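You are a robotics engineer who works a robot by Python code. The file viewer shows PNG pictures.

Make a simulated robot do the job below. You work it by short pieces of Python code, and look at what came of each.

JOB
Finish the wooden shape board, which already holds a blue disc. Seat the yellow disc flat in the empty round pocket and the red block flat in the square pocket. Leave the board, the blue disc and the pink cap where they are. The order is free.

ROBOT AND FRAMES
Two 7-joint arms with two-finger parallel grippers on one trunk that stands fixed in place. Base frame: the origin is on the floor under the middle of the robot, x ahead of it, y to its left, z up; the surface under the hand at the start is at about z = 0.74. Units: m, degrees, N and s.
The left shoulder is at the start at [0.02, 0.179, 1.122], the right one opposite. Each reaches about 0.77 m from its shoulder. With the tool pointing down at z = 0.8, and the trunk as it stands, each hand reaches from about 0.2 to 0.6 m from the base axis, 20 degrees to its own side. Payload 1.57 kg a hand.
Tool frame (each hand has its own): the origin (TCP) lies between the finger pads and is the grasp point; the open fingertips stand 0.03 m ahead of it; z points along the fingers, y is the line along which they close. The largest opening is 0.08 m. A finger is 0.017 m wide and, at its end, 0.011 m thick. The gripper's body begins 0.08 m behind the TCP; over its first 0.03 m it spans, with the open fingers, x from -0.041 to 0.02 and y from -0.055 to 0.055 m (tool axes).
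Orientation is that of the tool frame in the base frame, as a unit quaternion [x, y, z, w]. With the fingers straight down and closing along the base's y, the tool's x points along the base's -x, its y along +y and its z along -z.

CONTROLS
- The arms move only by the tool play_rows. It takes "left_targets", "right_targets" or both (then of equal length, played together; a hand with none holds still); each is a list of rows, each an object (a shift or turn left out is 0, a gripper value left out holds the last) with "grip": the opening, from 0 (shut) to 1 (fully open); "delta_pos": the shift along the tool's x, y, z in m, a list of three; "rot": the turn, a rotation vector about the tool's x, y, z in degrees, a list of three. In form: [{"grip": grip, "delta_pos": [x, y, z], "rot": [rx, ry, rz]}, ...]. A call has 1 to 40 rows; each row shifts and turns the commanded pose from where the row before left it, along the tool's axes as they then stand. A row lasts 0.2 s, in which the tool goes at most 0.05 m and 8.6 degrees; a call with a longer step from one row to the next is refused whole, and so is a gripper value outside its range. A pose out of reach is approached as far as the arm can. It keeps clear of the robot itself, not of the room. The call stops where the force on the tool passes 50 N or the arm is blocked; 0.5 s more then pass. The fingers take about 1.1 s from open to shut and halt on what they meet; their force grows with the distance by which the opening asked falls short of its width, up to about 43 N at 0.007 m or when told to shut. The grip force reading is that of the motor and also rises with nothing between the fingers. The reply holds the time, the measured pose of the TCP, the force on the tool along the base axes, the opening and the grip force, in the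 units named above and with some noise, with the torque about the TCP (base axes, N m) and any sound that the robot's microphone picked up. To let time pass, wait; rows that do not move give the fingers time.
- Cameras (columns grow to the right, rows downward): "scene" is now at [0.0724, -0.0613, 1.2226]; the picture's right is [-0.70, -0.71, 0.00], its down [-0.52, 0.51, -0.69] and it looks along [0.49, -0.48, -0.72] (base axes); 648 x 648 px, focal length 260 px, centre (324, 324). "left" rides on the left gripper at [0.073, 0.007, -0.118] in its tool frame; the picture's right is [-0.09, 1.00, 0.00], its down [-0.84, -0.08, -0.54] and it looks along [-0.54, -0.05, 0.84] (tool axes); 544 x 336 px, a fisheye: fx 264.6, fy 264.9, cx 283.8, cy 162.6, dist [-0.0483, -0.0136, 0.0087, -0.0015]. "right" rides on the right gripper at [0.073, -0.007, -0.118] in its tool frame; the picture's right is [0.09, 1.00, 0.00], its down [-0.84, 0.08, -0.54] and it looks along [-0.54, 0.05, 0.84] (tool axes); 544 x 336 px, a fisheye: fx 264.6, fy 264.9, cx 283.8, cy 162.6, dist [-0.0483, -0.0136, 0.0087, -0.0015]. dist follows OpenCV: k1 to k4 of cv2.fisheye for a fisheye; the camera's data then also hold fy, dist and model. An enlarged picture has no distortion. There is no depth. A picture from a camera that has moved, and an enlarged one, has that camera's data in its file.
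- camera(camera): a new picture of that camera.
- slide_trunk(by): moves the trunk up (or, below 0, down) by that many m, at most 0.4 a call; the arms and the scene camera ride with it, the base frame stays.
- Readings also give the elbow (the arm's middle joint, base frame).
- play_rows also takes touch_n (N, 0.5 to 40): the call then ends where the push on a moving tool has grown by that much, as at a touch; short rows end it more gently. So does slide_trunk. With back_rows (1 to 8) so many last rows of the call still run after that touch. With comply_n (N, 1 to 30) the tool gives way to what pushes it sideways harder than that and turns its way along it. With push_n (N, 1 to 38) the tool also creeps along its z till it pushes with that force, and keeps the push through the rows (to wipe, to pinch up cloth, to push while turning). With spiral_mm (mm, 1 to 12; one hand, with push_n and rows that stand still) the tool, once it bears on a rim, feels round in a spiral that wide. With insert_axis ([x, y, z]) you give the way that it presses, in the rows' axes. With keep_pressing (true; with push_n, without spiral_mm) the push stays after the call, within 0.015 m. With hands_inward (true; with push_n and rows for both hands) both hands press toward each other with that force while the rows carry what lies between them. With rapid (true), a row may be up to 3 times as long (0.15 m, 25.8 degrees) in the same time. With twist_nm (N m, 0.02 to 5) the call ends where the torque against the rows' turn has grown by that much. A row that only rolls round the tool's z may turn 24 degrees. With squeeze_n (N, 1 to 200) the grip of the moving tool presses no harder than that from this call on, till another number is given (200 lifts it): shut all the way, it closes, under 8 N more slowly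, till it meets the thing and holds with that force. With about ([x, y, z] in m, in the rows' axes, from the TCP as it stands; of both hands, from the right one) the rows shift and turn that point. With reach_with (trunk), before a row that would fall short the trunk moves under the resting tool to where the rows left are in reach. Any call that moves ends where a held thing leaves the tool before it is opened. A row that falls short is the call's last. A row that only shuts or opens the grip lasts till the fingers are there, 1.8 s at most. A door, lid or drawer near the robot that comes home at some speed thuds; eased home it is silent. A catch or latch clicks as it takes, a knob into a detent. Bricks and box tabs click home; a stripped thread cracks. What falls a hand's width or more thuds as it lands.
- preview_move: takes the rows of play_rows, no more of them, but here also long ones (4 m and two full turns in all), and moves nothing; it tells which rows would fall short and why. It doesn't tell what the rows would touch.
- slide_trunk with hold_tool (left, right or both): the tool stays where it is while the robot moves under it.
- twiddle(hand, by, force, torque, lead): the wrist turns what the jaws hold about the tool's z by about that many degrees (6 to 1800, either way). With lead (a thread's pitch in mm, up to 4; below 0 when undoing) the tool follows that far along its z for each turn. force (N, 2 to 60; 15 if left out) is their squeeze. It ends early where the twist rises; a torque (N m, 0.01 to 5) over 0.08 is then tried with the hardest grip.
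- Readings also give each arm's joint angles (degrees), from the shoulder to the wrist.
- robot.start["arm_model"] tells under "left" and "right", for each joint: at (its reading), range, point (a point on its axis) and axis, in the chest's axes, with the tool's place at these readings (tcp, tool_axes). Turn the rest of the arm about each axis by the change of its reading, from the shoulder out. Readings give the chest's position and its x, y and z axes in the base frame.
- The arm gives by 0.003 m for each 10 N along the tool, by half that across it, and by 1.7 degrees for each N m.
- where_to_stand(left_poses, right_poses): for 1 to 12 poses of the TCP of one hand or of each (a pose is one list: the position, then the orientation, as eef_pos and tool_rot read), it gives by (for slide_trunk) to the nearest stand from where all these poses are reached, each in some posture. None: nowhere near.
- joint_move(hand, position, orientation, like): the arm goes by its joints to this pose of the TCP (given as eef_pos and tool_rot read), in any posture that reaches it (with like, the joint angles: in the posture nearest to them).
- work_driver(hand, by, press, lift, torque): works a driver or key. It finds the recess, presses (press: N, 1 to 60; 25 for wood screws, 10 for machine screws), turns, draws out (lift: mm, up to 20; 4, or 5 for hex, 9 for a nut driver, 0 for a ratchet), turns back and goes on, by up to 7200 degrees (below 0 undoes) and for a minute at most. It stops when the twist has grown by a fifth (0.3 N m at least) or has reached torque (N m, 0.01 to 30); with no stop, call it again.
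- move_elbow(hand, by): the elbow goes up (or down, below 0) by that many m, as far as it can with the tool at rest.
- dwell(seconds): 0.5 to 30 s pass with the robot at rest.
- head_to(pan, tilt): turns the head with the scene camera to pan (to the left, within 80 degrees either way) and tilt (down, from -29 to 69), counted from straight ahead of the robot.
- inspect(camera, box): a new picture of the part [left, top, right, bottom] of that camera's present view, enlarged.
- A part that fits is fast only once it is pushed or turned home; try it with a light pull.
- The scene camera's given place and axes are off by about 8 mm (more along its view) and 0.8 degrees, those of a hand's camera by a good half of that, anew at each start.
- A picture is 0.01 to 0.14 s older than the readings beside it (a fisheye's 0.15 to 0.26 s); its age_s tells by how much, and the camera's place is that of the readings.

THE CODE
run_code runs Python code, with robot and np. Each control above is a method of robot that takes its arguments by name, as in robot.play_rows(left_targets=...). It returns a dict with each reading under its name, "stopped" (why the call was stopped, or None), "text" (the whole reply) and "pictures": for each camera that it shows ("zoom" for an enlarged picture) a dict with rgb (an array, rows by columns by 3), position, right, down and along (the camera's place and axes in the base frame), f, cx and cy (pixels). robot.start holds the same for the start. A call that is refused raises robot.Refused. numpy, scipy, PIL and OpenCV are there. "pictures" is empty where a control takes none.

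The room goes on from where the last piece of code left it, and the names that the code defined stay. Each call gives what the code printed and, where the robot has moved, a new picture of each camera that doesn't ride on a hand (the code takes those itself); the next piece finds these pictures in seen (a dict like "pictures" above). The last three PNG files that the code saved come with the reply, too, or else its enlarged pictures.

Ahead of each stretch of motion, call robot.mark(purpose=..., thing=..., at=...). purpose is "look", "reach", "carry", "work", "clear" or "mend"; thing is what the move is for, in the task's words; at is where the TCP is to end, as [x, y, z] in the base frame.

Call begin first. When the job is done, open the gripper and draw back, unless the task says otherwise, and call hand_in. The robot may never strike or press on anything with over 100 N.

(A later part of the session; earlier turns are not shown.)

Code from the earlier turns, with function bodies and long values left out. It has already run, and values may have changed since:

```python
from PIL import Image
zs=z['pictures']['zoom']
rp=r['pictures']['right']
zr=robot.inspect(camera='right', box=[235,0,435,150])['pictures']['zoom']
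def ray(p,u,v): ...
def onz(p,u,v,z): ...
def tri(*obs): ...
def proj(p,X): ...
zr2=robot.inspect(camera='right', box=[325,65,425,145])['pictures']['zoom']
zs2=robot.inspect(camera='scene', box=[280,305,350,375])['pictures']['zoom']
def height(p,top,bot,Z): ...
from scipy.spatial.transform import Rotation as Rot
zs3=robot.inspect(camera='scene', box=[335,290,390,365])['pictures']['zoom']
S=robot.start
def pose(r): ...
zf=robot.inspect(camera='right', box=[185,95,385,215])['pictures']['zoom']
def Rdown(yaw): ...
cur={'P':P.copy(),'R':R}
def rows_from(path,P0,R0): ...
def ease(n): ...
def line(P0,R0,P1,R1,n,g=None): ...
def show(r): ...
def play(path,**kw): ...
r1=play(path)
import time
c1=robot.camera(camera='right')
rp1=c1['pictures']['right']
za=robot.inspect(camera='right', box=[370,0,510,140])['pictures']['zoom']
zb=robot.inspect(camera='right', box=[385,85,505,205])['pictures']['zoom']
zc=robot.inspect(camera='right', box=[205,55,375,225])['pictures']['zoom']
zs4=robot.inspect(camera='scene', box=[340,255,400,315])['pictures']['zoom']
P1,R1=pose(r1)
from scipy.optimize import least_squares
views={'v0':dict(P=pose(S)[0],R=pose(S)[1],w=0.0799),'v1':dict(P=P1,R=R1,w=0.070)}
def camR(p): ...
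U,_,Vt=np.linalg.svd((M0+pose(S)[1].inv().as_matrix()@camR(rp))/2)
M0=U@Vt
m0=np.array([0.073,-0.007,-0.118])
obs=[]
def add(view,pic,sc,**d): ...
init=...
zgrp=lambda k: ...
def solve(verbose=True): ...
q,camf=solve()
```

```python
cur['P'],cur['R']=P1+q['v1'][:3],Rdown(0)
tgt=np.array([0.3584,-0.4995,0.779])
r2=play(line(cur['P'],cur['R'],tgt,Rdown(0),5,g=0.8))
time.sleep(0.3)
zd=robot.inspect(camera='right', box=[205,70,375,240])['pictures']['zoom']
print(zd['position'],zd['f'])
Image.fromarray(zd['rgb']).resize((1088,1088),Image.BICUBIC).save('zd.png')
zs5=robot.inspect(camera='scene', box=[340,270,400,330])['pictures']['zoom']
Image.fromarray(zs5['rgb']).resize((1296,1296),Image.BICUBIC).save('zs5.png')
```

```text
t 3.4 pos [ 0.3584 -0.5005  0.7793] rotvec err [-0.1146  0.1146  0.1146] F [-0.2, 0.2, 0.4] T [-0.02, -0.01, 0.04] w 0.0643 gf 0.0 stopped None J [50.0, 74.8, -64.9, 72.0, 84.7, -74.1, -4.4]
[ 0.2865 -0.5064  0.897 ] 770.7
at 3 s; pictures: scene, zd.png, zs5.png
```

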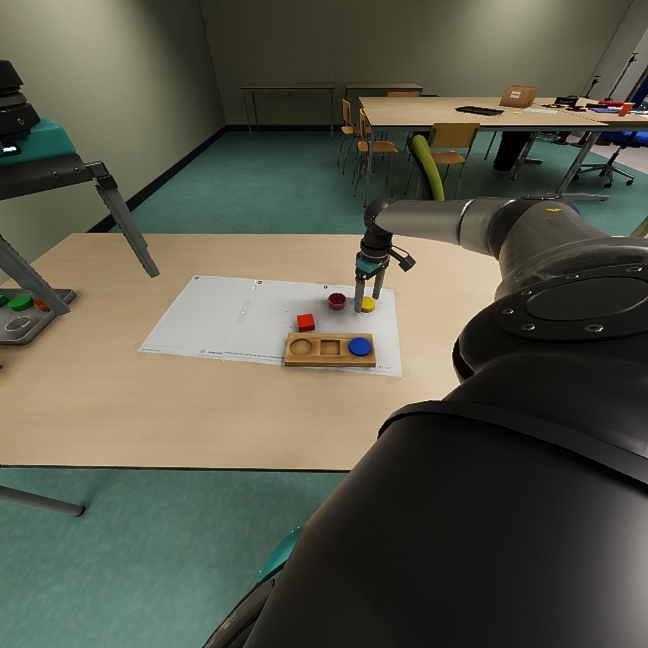

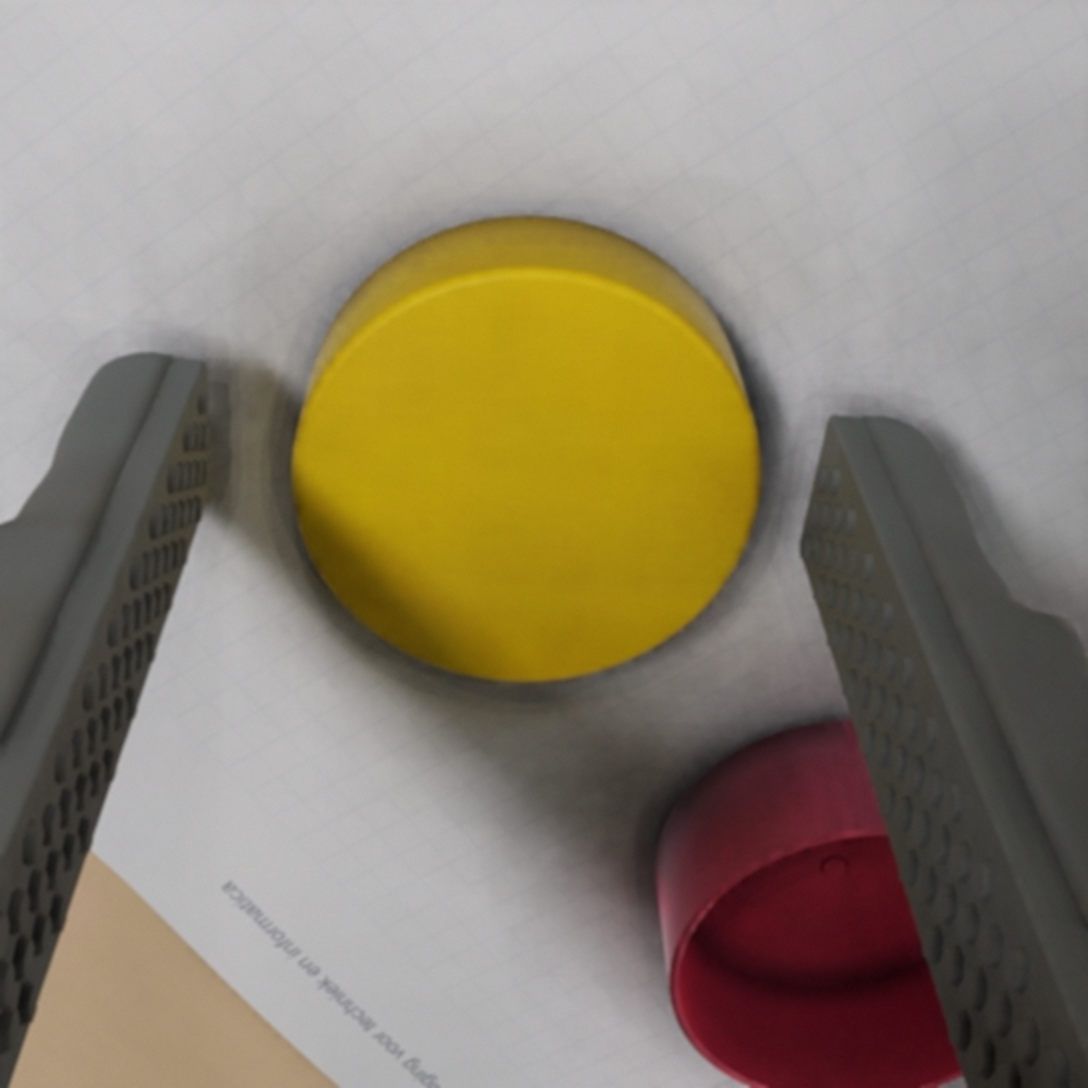

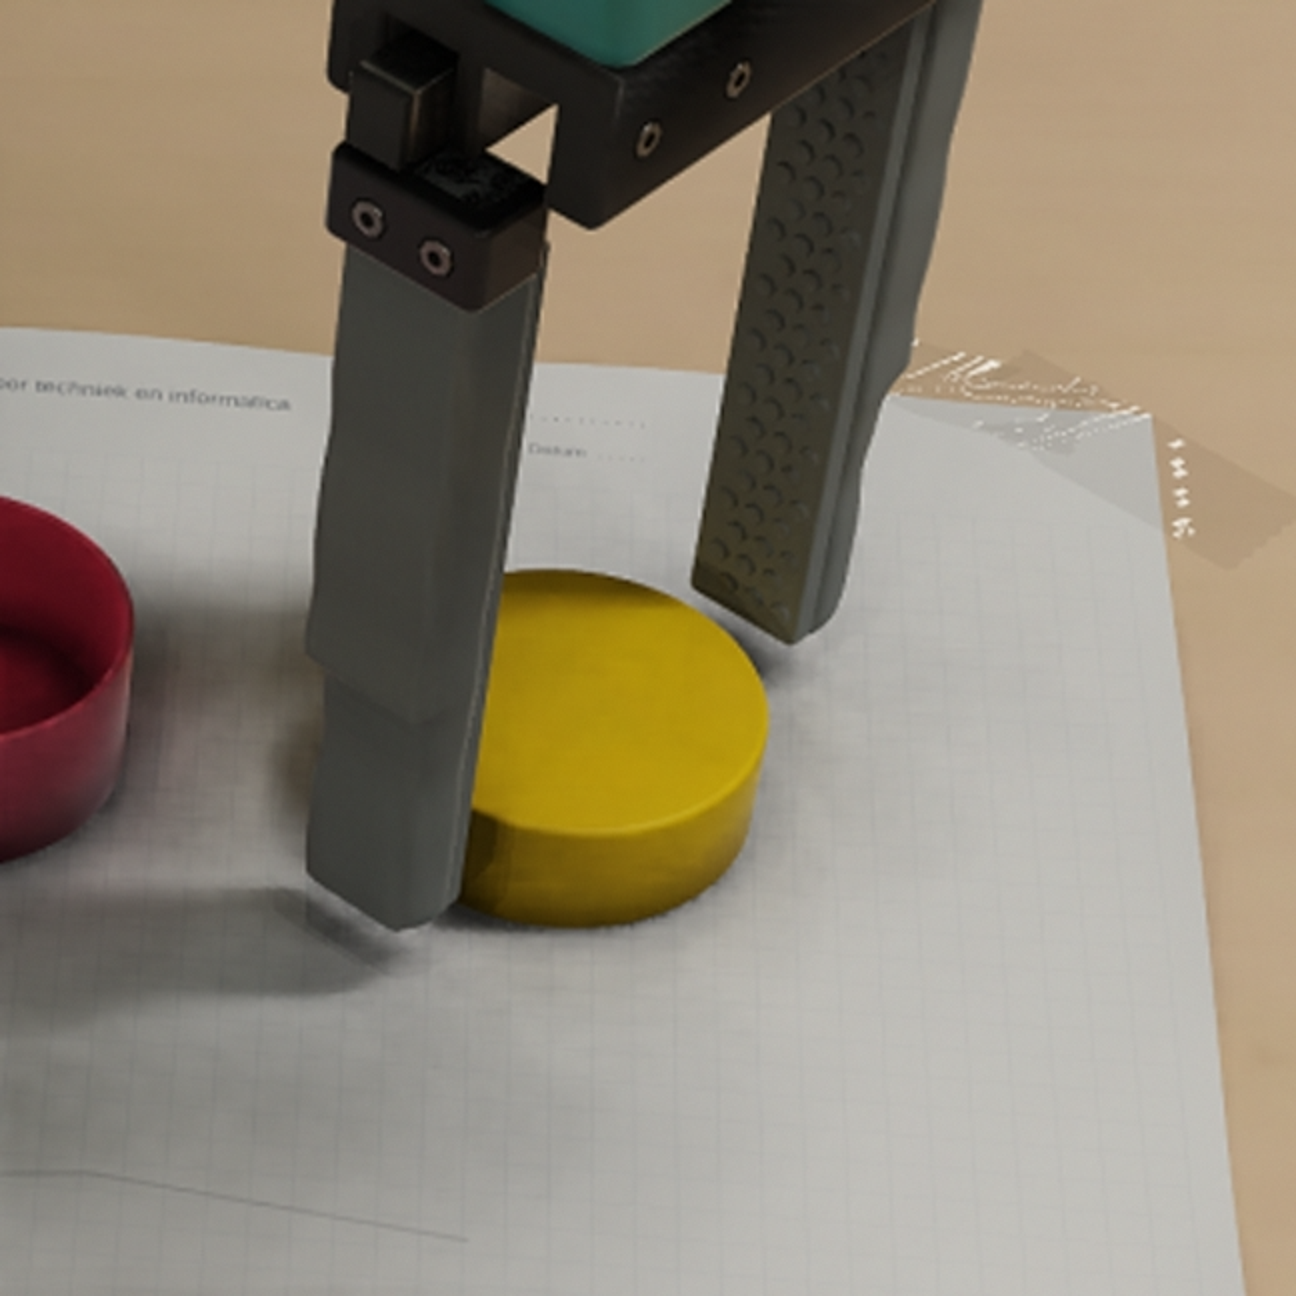

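```python
P2,R2=pose(r2)
views['v2']=dict(P=P2,R=R2,w=0.0643)
obs[:]=[o for o in obs if o[1]!='yel']
add('v2',zd,2,f_v2_pm=(204,361),f_v2_mm=(207,494),f_v2_pp=(832,417),f_v2_mp=(800,549))
add('S',zs5,2,f_v2_mm=(692,585),f_v2_pm=(793,645),f_v2_pp=(460,898))
cobs=[]
def addc(view,pic,sc,name,pp):
    for u,v in pp: cobs.append((view,name,np.array([(u/sc-pic['cx'])/pic['f'],(v/sc-pic['cy'])/pic['f'],1]),max(1.0/pic['f'],0.0006)))
addc('S',zs4,2,'yel',[(371,1020),(555,893),(769,1045),(595,1159)])
addc('S',zs4,2,'yelb',[(580,1252)])
addc('v1',zc,2,'yel',[(310,347),(479,185),(649,352),(480,514)])
addc('v1',zc,2,'yelb',[(479,161)])
addc('v2',zd,2,'yel',[(292,478),(530,266),(761,478),(526,682)])
addc('v2',zd,2,'yelb',[(528,216)])
addc('v0',zf,2,'yel',[(325,105),(500,110),(416,198)])
addc('S',zs2,1,'rnd',[(88,396),(200,306),(302,388),(188,473)])
addc('v0',zr2,1,'rnd',[(289,252),(388,163),(442,208),(340,311)])
circ={'yel':('yel','zy','ry'),'yelb':('yel','zt','ry'),'rnd':('rnd','zb','rr')}
init['rnd']=(0.365,-0.275)
def solve(verbose=True):
    par={k:np.array(v,float) for k,v in init.items()}
    par.update(zt=np.array([0.741]),zy=np.array([0.756]),zr=np.array([0.761]),zb=np.array([0.758]),a=np.array([0.0079]),ft=np.array([0.03]),gap=np.array([0.]),S=np.zeros(6),H=np.zeros(6),ry=np.array([0.0245]),rr=np.array([0.026]))
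    for v in views: par[v]=np.zeros(6)
    keys=list(par);sz=np.cumsum([0]+[len(par[k]) for k in keys])
    un=lambda x:{k:x[sz[i]:sz[i+1]] for i,k in enumerate(keys)}
    def tool(q,v): return views[v]['P']+q[v][:3],Rot.from_rotvec(q[v][3:])*views[v]['R']
    def cam(q,v):
        if v=='S': return zs['position']+q['S'][:3],Rot.from_rotvec(q['S'][3:]).as_matrix()@camR(zs)
        p,r=tool(q,v); return p+r.apply(m0+q['H'][:3]),r.as_matrix()@Rot.from_rotvec(q['H'][3:]).as_matrix()@M0
    def pt(q,k):
        if k[:2]=='f_':
            _,v,s=k.split('_');p,r=tool(q,v)
            return p+r.apply([(1 if s[0]=='p' else -1)*q['a'][0],(1 if s[1]=='p' else -1)*(views[v]['w']/2+q['gap'][0]),q['ft'][0]])
        return np.r_[q[k[:2] if k[0]=='r' and k[-1]=='b' else k],q[zgrp(k)]]
    def res(x):
        q=un(x);C={v:cam(q,v) for v in ['S']+list(views)};o=[]
        for v,k,uv,s in obs:
            c=C[v][1].T@(pt(q,k)-C[v][0]);o+=list((c[:2]/c[2]-uv)/s)
        for v,k,uv,s in cobs:
            c,z,r=circ[k];d=C[v][1]@uv;t=(q[z][0]-C[v][0][2])/d[2];X=C[v][0]+t*d
            o.append((np.linalg.norm(X[:2]-q[c])-q[r][0])/(s*t*1.2))
        o+=list(q['S'][:3]/0.006)+list(q['S'][3:]/0.009)+list(q['H'][:3]/0.0035)+list(q['H'][3:]/0.005)
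        for v in views: o+=list(q[v][:3]/0.0007)+list(q[v][3:]/0.0015)
        o+=[(q['ft'][0]-0.03)/0.0007,q['gap'][0]/0.0005]
        return np.array(o)
    s=least_squares(res,np.concatenate([par[k] for k in keys]),loss='soft_l1',x_scale=0.001)
    q=un(s.x);sd=un(np.sqrt(np.diag(np.linalg.pinv(s.jac.T@s.jac))))
    if verbose:
        for k in keys: print(k,q[k],sd[k])
        rr=res(s.x);r=rr[:2*len(obs)].reshape(-1,2);print('rms',r.std(),[(o[0],o[1],e.round(1)) for o,e in zip(obs,r) if np.abs(e).max()>1.8]);print(rr[2*len(obs):2*len(obs)+len(cobs)].round(1))
    return q,cam,tool
q,camf,toolf=solve()
print('tool',toolf(q,'v2')[0],'tips above table',toolf(q,'v2')[0][2]-q['ft'][0]-q['zt'][0])
```

```text
hex [ 0.4954 -0.4805] [0.0011 0.0008]
pc [ 0.3508 -0.6149] [0.0007 0.001 ]
yel [ 0.3592 -0.4994] [0.0006 0.0005]
bTL [ 0.4184 -0.2809] [0.0009 0.0013]
bTR [ 0.2784 -0.4225] [0.0008 0.0008]
bBR [ 0.2189 -0.3627] [0.001 0.001]
bBL [ 0.359  -0.2219] [0.0009 0.0016]
sTL [ 0.3499 -0.3215] [0.0007 0.0011]
sTR [ 0.3185 -0.3532] [0.0007 0.0009]
sBR [ 0.2876 -0.3222] [0.0008 0.0011]
sBL [ 0.3189 -0.2907] [0.0008 0.0012]
r0 [ 0.4468 -0.3308] [0.001  0.0011]
r1 [ 0.4266 -0.3637] [0.0008 0.0009]
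r2 [ 0.3921 -0.3426] [0.0007 0.001 ]
r3 [ 0.4132 -0.3095] [0.0008 0.0012]
rnd [ 0.3654 -0.2751] [0.0008 0.0013]
zt [0.7405] [0.0011]
zy [0.7559] [0.0011]
zr [0.7603] [0.0011]
zb [0.7573] [0.0011]
a [0.008] [0.0001]
ft [0.03] [0.0007]
gap [0.0009] [0.0002]
S [-0.0065  0.0056  0.0015  0.0048  0.006   0.0049] [0.0025 0.0029 0.0029 0.0027 0.0031 0.0027]
H [ 0.003  -0.0014 -0.      0.0041  0.0063 -0.004 ] [0.0007 0.0005 0.0012 0.0025 0.0028 0.0022]
ry [0.0245] [0.0002]
rr [0.0259] [0.0002]
v0 [-0.0002 -0.     -0.0008 -0.0004  0.0007 -0.0002] [0.0006 0.0006 0.0011 0.0014 0.0016 0.0013]
v1 [ 0.0003  0.0002  0.0001  0.0007 -0.0004 -0.    ] [0.0005 0.0005 0.0006 0.0015 0.0015 0.0013]
v2 [-0.     -0.0002  0.0004  0.0001  0.      0.    ] [0.0005 0.0005 0.0007 0.0015 0.0015 0.0015]
rms 0.6593519744292582 [('S', 'bBL', array([-1.8, -1.2])), ('v0', 'bBR', array([2. , 1.4])), ('S', 'f_v2_pp', array([-2. , -0.3]))]
[-0.   0.6  0.1 -0.5  0.2  0.1  0.1  0.1  0.7 -0.9 -0.2  0.9 -0.2 -0.7
 -0.2 -0.1  0.7  0.   1.4  0.3  0.1  0.1 -0.1  0.1 -0.8 -1.1]
tool [ 0.3584 -0.5007  0.7797] tips above table 0.009191134644703225
at 3 s; pictures: none, as the robot has not moved
```

```python
from scipy.interpolate import CubicSpline
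def curve(pts,R0,R1,n,g=None,gs=None):
    # Bezier through control points, eased by arc length
    from math import comb
    pts=np.array(pts,float);m=len(pts)-1;t=np.linspace(0,1,400)
    B=sum(comb(m,i)*((1-t)**(m-i)*t**i)[:,None]*pts[i] for i in range(m+1))
    L=np.r_[0,np.cumsum(np.linalg.norm(np.diff(B,axis=0),axis=1))];L/=L[-1]
    tt=np.arange(1,n+1)/n; ss=0.25*tt+0.75*(3*tt*tt-2*tt**3)
    rv=(R1*R0.inv()).as_rotvec()
    return [(np.array([np.interp(s,L,B[:,j]) for j in range(3)]),Rot.from_rotvec(rv*s)*R0,g if gs is None else gs(s)) for s in ss]
cur['P']=toolf(q,'v2')[0]
G=np.array([0.3592,-0.4996,0.7785])
r3=play([(G,Rdown(0),0.72),(G,Rdown(0),0.0)],squeeze_n=20)
if 0.044<r3['right_grip_width']<0.052:
    H=np.array([0.3654,-0.2751,0.805])
    robot.mark(purpose='carry',thing='yellow disc',at=[0.3654,-0.2751,0.787])
    path=curve([G,G+[0,0,0.075],H+[0,-0.01,0.05],H],Rdown(0),Rdown(0),12)
    print(np.array([p[0] for p in path]))
    r4=play(path)
    time.sleep(0.3)
    ze=robot.inspect(camera='right', box=[195,30,385,220])['pictures']['zoom']
    print(ze['position'],ze['f'])
    Image.fromarray(ze['rgb']).resize((1088,1088),Image.BICUBIC).save('ze.png')
    zs6=robot.inspect(camera='scene', box=[275,305,345,375])['pictures']['zoom']
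    Image.fromarray(zs6['rgb']).resize((1296,1296),Image.BICUBIC).save('zs6.png')
```

```text
t 4.8 pos [ 0.3601 -0.5     0.7781] rotvec err [-0.1146  0.1146  0.1146] F [0.4, -0.1, -1.0] T [-0.02, -0.02, 0.01] w 0.0482 gf 21.3 stopped None J [50.0, 74.5, -64.9, 71.9, 84.6, -74.0, -4.3]
[[ 0.3592 -0.4984  0.7877]
 [ 0.3594 -0.4913  0.8021]
 [ 0.3599 -0.475   0.8163]
 [ 0.3606 -0.4518  0.8272]
 [ 0.3614 -0.4243  0.8345]
 [ 0.3622 -0.3948  0.8384]
 [ 0.363  -0.365   0.8391]
 [ 0.3638 -0.3366  0.8369]
 [ 0.3645 -0.3114  0.8317]
 [ 0.365  -0.2914  0.8236]
 [ 0.3653 -0.279   0.8134]
 [ 0.3654 -0.2751  0.805 ]]
t 7.6 pos [ 0.3664 -0.2744  0.8043] rotvec err [-0.2292  0.1146  0.1146] F [0.3, 0.0, -0.3] T [0.02, 0.0, 0.0] w 0.0482 gf 20.9 stopped None J [55.7, 64.6, -68.5, 108.0, 73.6, -85.1, 41.3]
[ 0.294  -0.2809  0.92  ] 640.9
at 8 s; pictures: scene, ze.png, zs6.png
```

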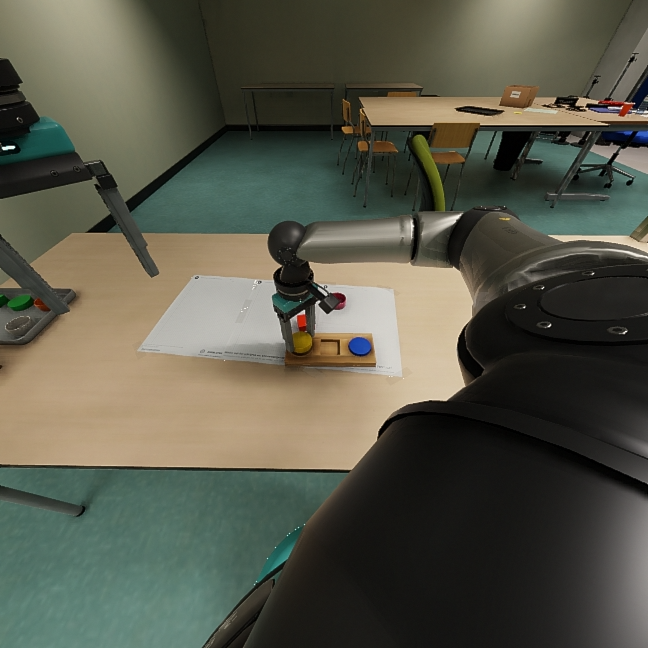

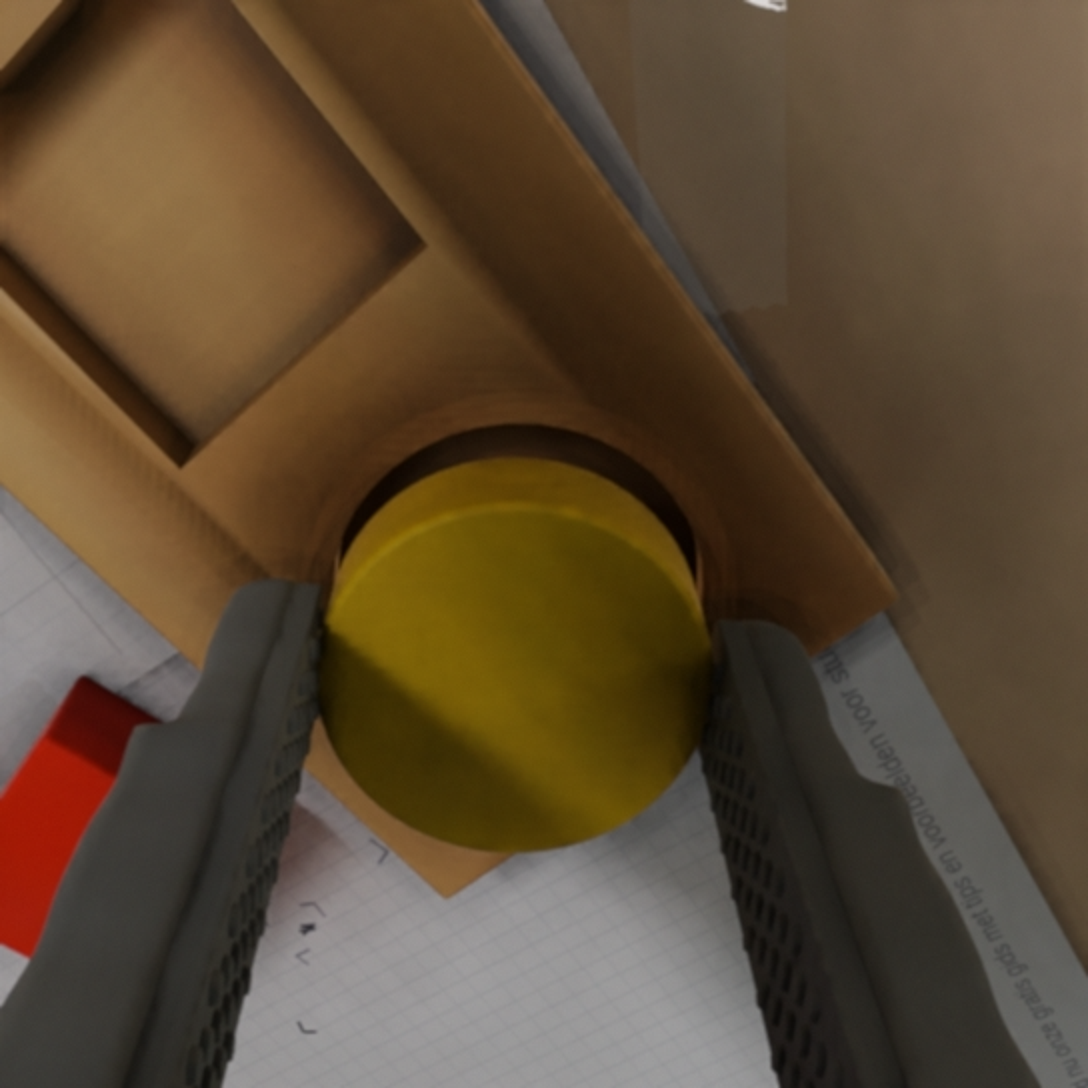

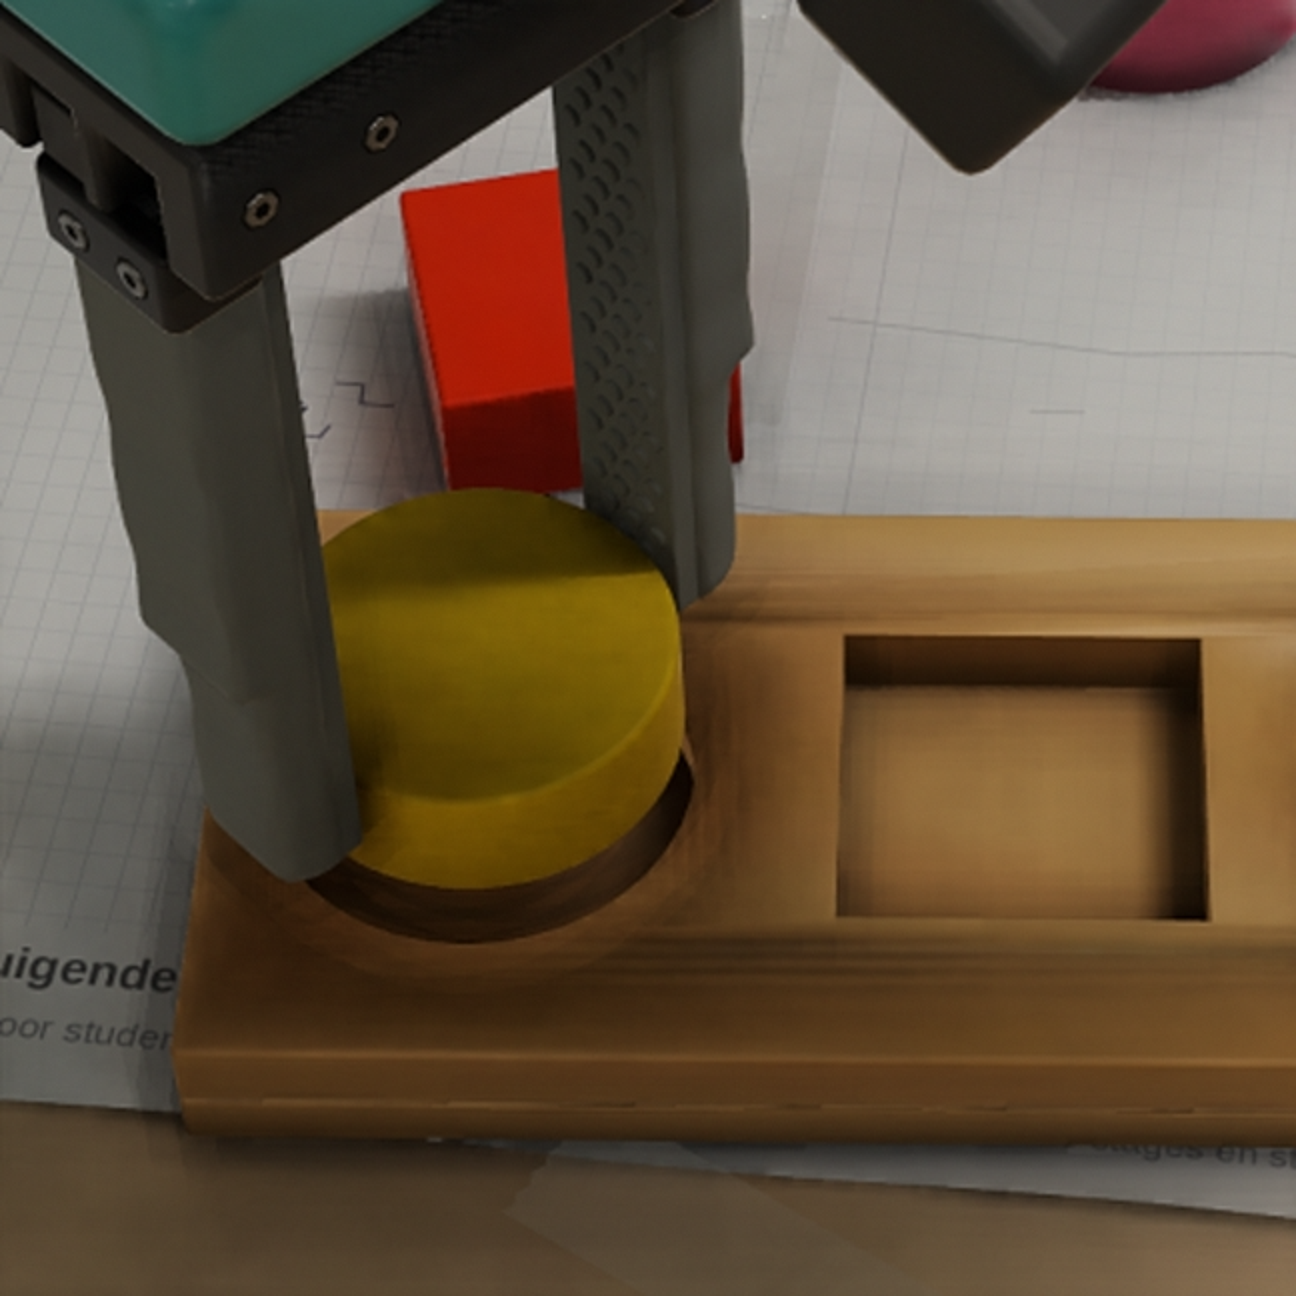

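```python
P3,R3=pose(r4)
views['v3']=dict(P=P3,R=R3,w=0.0482)
add('v3',ze,2,sTL=(181,467),sBL=(427,244),bTL=(446,898),bBL=(897,595),r2b=(82,675),f_v3_pm=(320,585),f_v3_pp=(721,621))
addc('v3',ze,2,'rnd',[(520,423),(400,463),(350,524),(640,462),(690,530)])
addc('S',zs6,2,'rnd',[(470,942),(693,785),(340,905),(620,895)])
q,camf,toolf=solve()
def cpic(pic,v):
    c,Rm=camf(q,v);d=dict(pic);d['position']=c;d['right'],d['down'],d['along']=Rm.T;return d
A=cpic(ze,'v3');B=cpic(zs6,'S')
top=[(A,520,503),(A,520,851),(A,321,690),(A,400,538),(A,650,552),(A,650,808),(A,390,813),(B,490,488),(B,450,802),(B,680,630),(B,350,528),(B,600,765)]
bot=[(A,520,457),(A,400,496),(A,640,503),(B,475,888),(B,600,848)]
def rs(x):
    o=[]
    for L,z in((top,x[2]),(bot,x[2]-x[3])):
        for p,u,v in L: o.append(np.linalg.norm(onz(p,u/2,v/2,z)[:2]-x[:2])-x[4])
    return np.array(o)*1000
s=least_squares(rs,[0.365,-0.275,0.782,0.015,0.0245],x_scale=0.001)
print(s.x,s.fun.round(2));print('tool',toolf(q,'v3')[0],'pocket-disc',q['rnd']-s.x[:2])
```

```text
hex [ 0.4962 -0.4806] [0.0009 0.0007]
pc [ 0.351  -0.6154] [0.0007 0.0009]
yel [ 0.3594 -0.4994] [0.0006 0.0005]
bTL [ 0.419  -0.2803] [0.0008 0.0007]
bTR [ 0.2783 -0.4221] [0.0007 0.0006]
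bBR [ 0.2187 -0.3621] [0.0007 0.0007]
bBL [ 0.3593 -0.2211] [0.0008 0.0008]
sTL [ 0.3502 -0.3209] [0.0006 0.0005]
sTR [ 0.3187 -0.3527] [0.0006 0.0005]
sBR [ 0.2876 -0.3216] [0.0007 0.0006]
sBL [ 0.3192 -0.29  ] [0.0007 0.0006]
r0 [ 0.4475 -0.3304] [0.0008 0.0007]
r1 [ 0.4272 -0.3633] [0.0007 0.0006]
r2 [ 0.3926 -0.3421] [0.0006 0.0005]
r3 [ 0.4137 -0.3089] [0.0007 0.0006]
rnd [ 0.3659 -0.2742] [0.0007 0.0006]
zt [0.7402] [0.001]
zy [0.7557] [0.001]
zr [0.7601] [0.001]
zb [0.757] [0.001]
a [0.008] [0.0001]
ft [0.0301] [0.0007]
gap [0.0012] [0.0002]
S [-0.0075  0.0076  0.0022  0.004   0.005   0.0044] [0.002  0.0018 0.0022 0.0026 0.003  0.0025]
H [ 0.0035 -0.0013 -0.0007  0.0046  0.0059 -0.0031] [0.0005 0.0004 0.001  0.0022 0.0026 0.002 ]
ry [0.0246] [0.0001]
rr [0.0259] [0.0002]
v0 [-0.      0.0001 -0.0004 -0.0002  0.0005 -0.0001] [0.0006 0.0006 0.0007 0.0014 0.0015 0.0012]
v1 [ 0.0005  0.0002  0.0001  0.0004 -0.0004 -0.0001] [0.0005 0.0005 0.0005 0.0014 0.0014 0.0012]
v2 [ 0.0002 -0.0003  0.0002  0.0001  0.      0.    ] [0.0005 0.0005 0.0005 0.0015 0.0015 0.0015]
v3 [-0.0006 -0.0001  0.      0.0002  0.0002 -0.0005] [0.0006 0.0006 0.0006 0.0015 0.0015 0.0015]
rms 0.6697370180978917 [('S', 'r1', array([-1.8, -0. ])), ('v0', 'bBR', array([2.2, 1.2])), ('S', 'f_v2_pp', array([-2. , -0.2]))]
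[-0.   0.6 -0.1 -0.5  0.1  0.1  0.1 -0.   0.6 -0.9 -0.2  0.9 -0.1 -0.6
 -0.2 -0.2  0.7 -0.   1.1  0.3  0.6  0.4  0.3  0.3 -0.9 -1.1  0.  -0.2
 -0.2  1.2  0.5 -1.  -0.2 -0.5 -1.1]
[ 0.366  -0.2745  0.7822  0.016   0.0245] [-0.02  0.09 -0.14 -0.15 -0.28  0.47  0.33 -0.1  -0.2   0.39 -0.61  0.32
  0.07 -0.04 -0.12  0.19 -0.21]
tool [ 0.3658 -0.2745  0.8043] pocket-disc [-0.0002  0.0002]
at 8 s; pictures: none, as the robot has not moved
```

```python
cur['P']=toolf(q,'v3')[0]
p0=cur['P'].copy()
path=[(p0+[-0.0002,0.0002,-d],Rdown(0),None) for d in (0.005,0.010,0.0135,0.016,0.0175)]
r5=play(path,touch_n=3)
print(r5['text'])
time.sleep(0.3)
zg=robot.inspect(camera='right', box=[195,30,385,220])['pictures']['zoom']
Image.fromarray(zg['rgb']).resize((1088,1088),Image.BICUBIC).save('zg.png')
zs7=robot.inspect(camera='scene', box=[275,305,345,375])['pictures']['zoom']
Image.fromarray(zs7['rgb']).resize((1296,1296),Image.BICUBIC).save('zs7.png')
```

```text
t 9.3 pos [ 0.3661 -0.2755  0.788 ] rotvec err [-0.1146  0.1146  0.1146] F [0.3, -1.2, -0.3] T [0.06, 0.0, 0.02] w 0.0482 gf 20.6 stopped stopped in row 5 (right hand): the force on the tool changed by as much as was asked; the commanded pose now lies on the row's line, as far along as the tool got J [54.0, 64.0, -69.1, 106.6, 72.1, -83.0, 40.7]
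time: 9.3
left_eef_pos: [0.3991, -0.0437, 1.0668]
left_tool_rot: [0.0, 1.0, 0.001, 0.0]
left_force: [-0.6, -0.1, 0.6]
left_torque: [-0.01, 0.01, -0.05]
left_grip_width: 0.08
left_gripper_force: 0.1
left_joint angles: [95.8, 6.0, -65.9, 79.7, 91.6, -115.2, 75.4]
left_elbow: [0.3106, 0.1839, 1.1636]
right_eef_pos: [0.3661, -0.2755, 0.788]
right_tool_rot: [-0.001, 1.0, -0.001, -0.001]
right_force: [0.3, -1.2, -0.3]
right_torque: [0.06, 0.0, 0.02]
right_grip_width: 0.0482
right_gripper_force: 20.6
right_joint angles: [54.0, 64.0, -69.1, 106.6, 72.1, -83.0, 40.7]
right_elbow: [0.1491, -0.4309, 1.0394]
right joints allow a turn about the tool's z of: [130.0, -210.0]
trunk travel left (down, up): [-0.174, 0.396]
chest position: [0.0, 0.0004, 1.1204]
chest axes: [[1.0, 0.0, 0.0], [0.0, 1.0, 0.0], [0.0, 0.0, 1.0]]
head pan, tilt: [-44.5, 46.3]
stopped in row 5 (right hand): the force on the tool changed by as much as was asked; the commanded pose now lies on the row's line, as far along as the tool got
at 9 s; pictures: scene, zg.png, zs7.png
```

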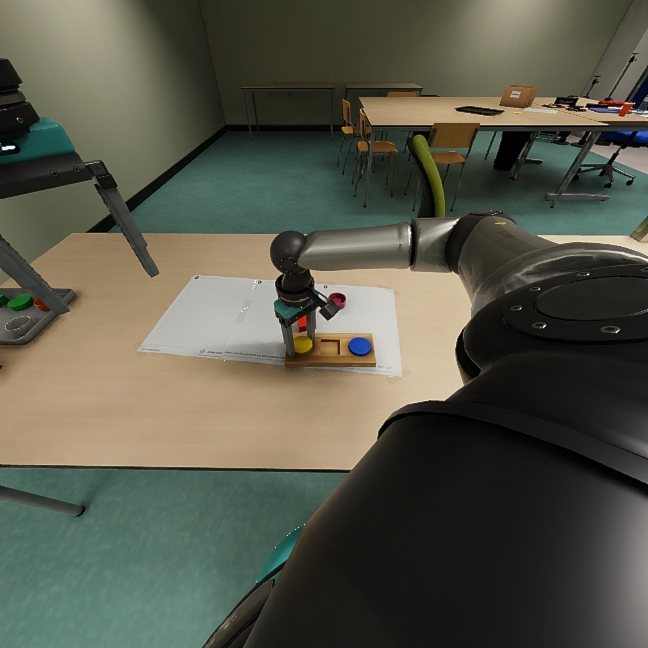

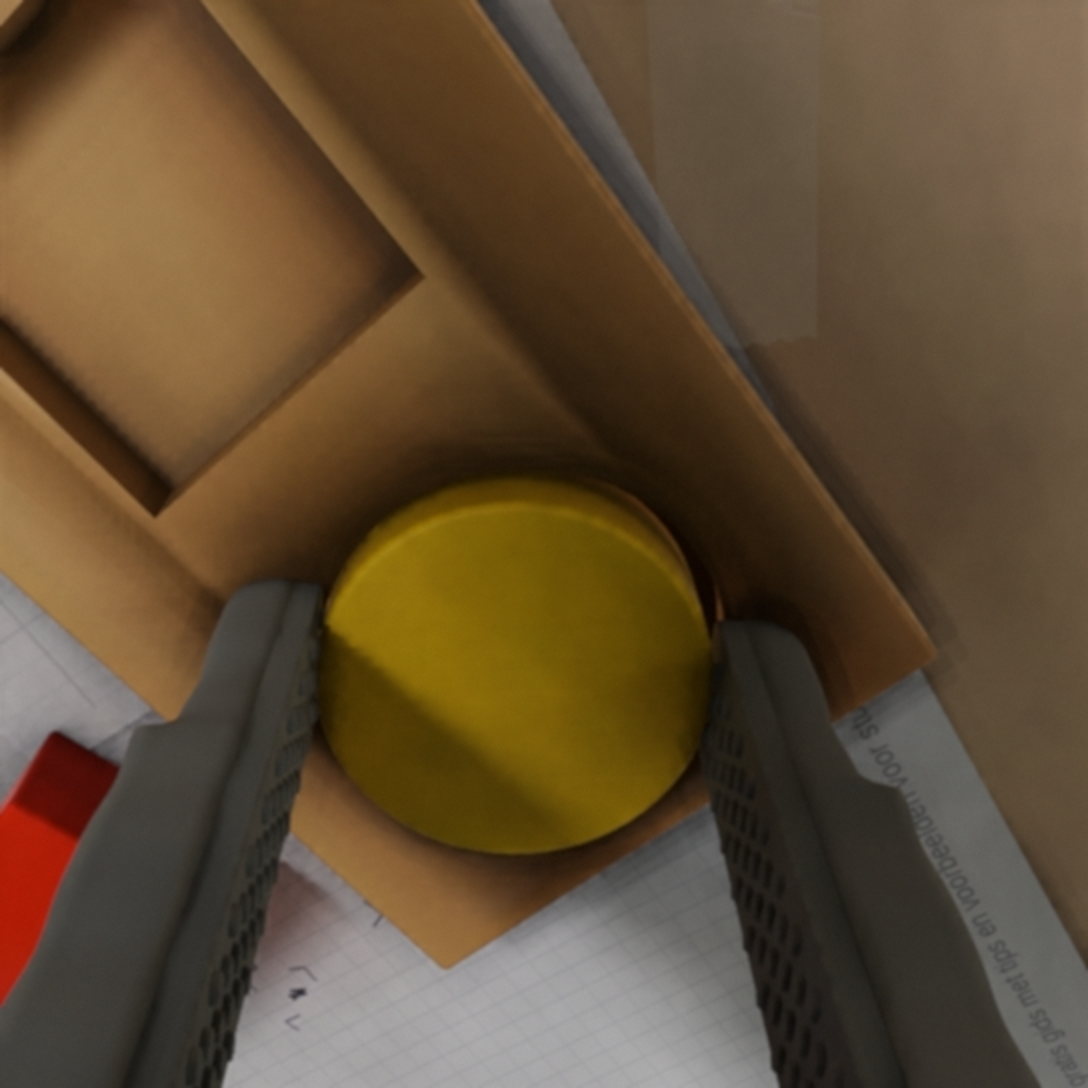

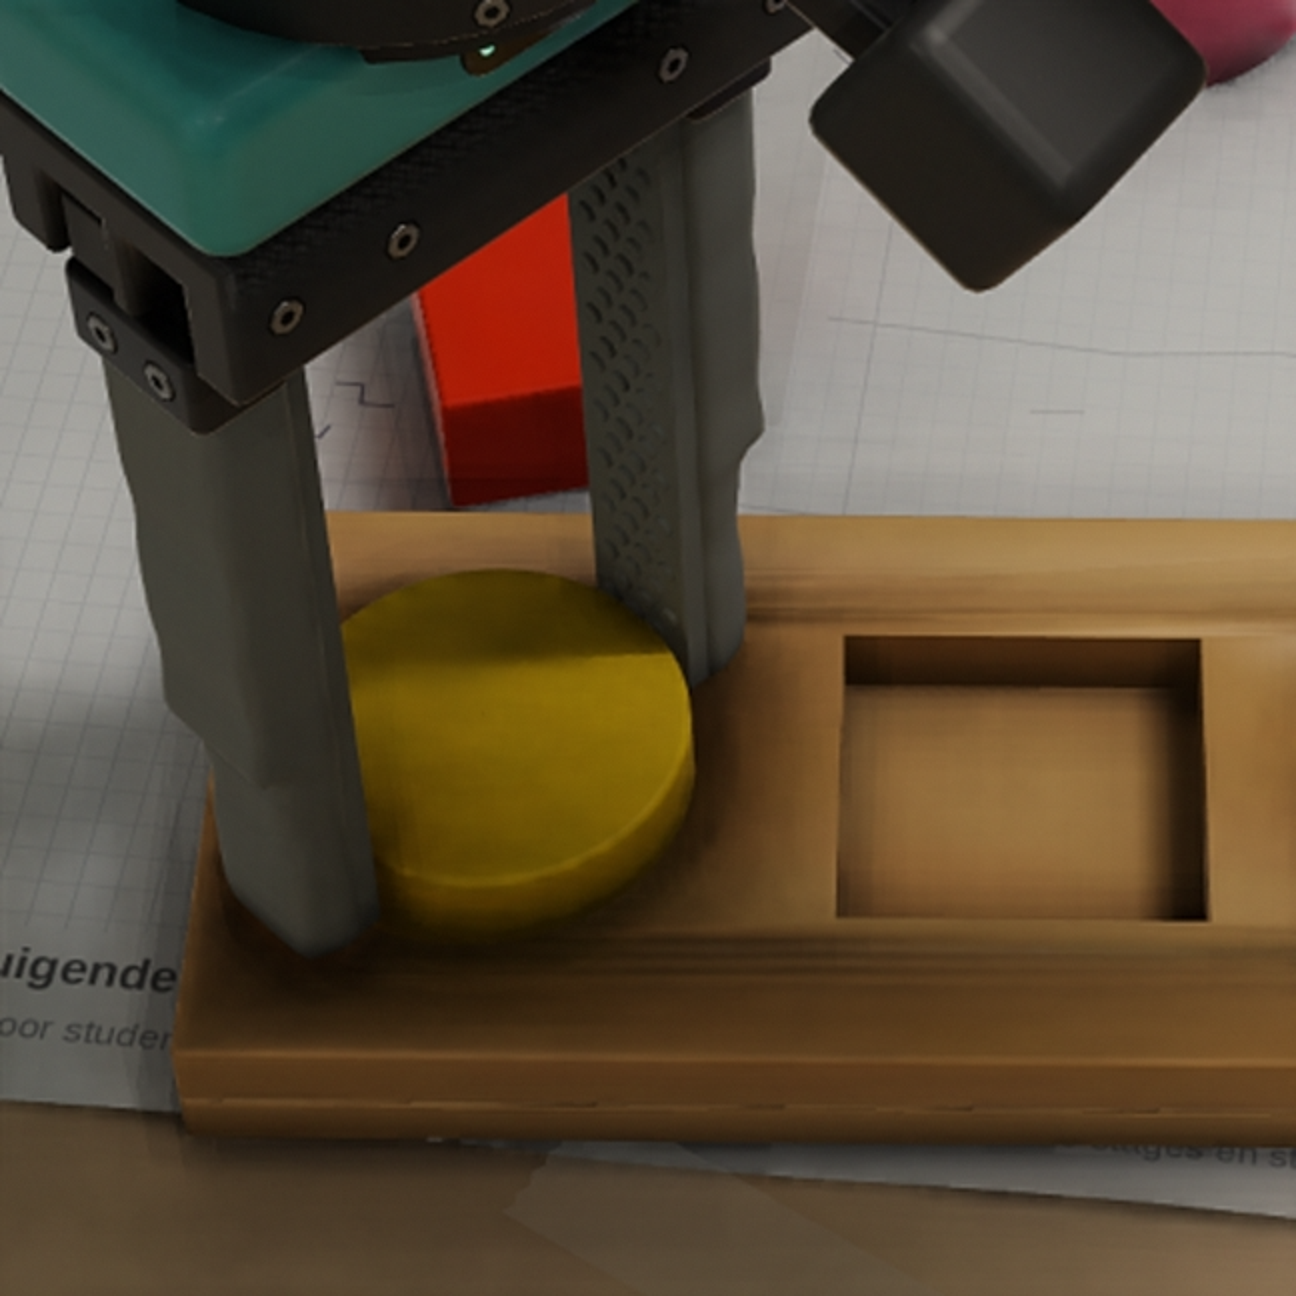

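```python
rc=np.array([q[k] for k in ('r0','r1','r2','r3')]);RC=rc.mean(0)
def yaw4(c):
    a=[np.degrees(np.arctan2(*(c[i]-c[i-1])[::-1])) for i in range(4)]
    return np.mean([(x%90) for x in a]),a,np.linalg.norm(c-np.roll(c,1,0),axis=1)
print(RC,yaw4(rc))
sc=np.array([q[k] for k in ('sTL','sTR','sBR','sBL')]);SC=sc.mean(0);print(SC,yaw4(sc))
yr=yaw4(rc)[0]-90
cur['R']=Rdown(0)
p0=cur['P'].copy()
robot.mark(purpose='clear',thing='yellow disc',at=[float(p0[0]),float(p0[1]),0.81])
r6=play([(p0,Rdown(0),0.7)])
H=np.r_[RC,0.81]
robot.mark(purpose='reach',thing='red block',at=[float(RC[0]),float(RC[1]),0.781])
path=curve([p0,p0+[0,0,0.05],H+[0,0,0.015],H],Rdown(0),Rdown(yr),8,g=0.7)
print(np.array([p[0] for p in path]))
r7=play(path)
time.sleep(0.3)
zh=robot.inspect(camera='right', box=[195,30,385,220])['pictures']['zoom']
Image.fromarray(zh['rgb']).resize((1088,1088),Image.BICUBIC).save('zh.png')
c7=robot.camera(camera='right')['pictures']['right']
Image.fromarray(c7['rgb']).resize((1088,672),Image.BICUBIC).save('r7.png')
zs8=robot.inspect(camera='scene', box=[275,285,385,395])['pictures']['zoom']
Image.fromarray(zs8['rgb']).resize((1296,1296),Image.BICUBIC).save('zs8.png')
```

```text
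[ 0.4202 -0.3362] (np.float64(58.00448935022364), [np.float64(-32.45546730485213), np.float64(-121.64476283153118), np.float64(148.5839983479627), np.float64(57.534189189315185)], array([0.04  , 0.0387, 0.0406, 0.0394]))
[ 0.3189 -0.3213] (np.float64(45.06438075087938), [np.float64(-44.87174794387189), np.float64(-134.82529638813276), np.float64(134.93436610391095), np.float64(45.020201231611225)], array([0.0439, 0.0448, 0.044 , 0.0447]))
t 10.0 pos [ 0.3661 -0.2755  0.788 ] rotvec err [-0.1146  0.1146  0.1146] F [-0.2, -0.7, 0.8] T [-0.01, 0.0, -0.03] w 0.0561 gf 0.0 stopped None J [54.0, 64.0, -69.1, 106.6, 72.1, -83.0, 40.7]
[[ 0.3665 -0.2759  0.7947]
 [ 0.3693 -0.279   0.8061]
 [ 0.377  -0.2877  0.817 ]
 [ 0.3882 -0.3002  0.8226]
 [ 0.4    -0.3135  0.8233]
 [ 0.4105 -0.3252  0.8205]
 [ 0.4179 -0.3335  0.8154]
 [ 0.4202 -0.3362  0.81  ]]
t 11.9 pos [ 0.4216 -0.336   0.8112] rotvec err [  0.       0.2322 -32.1583] F [-1.0, -0.6, 0.4] T [0.02, 0.0, 0.02] w 0.0561 gf 0.0 stopped None J [57.9, 60.6, -64.0, 87.5, 75.2, -86.8, 56.0]
at 12 s; pictures: scene, zh.png, r7.png, zs8.png
```

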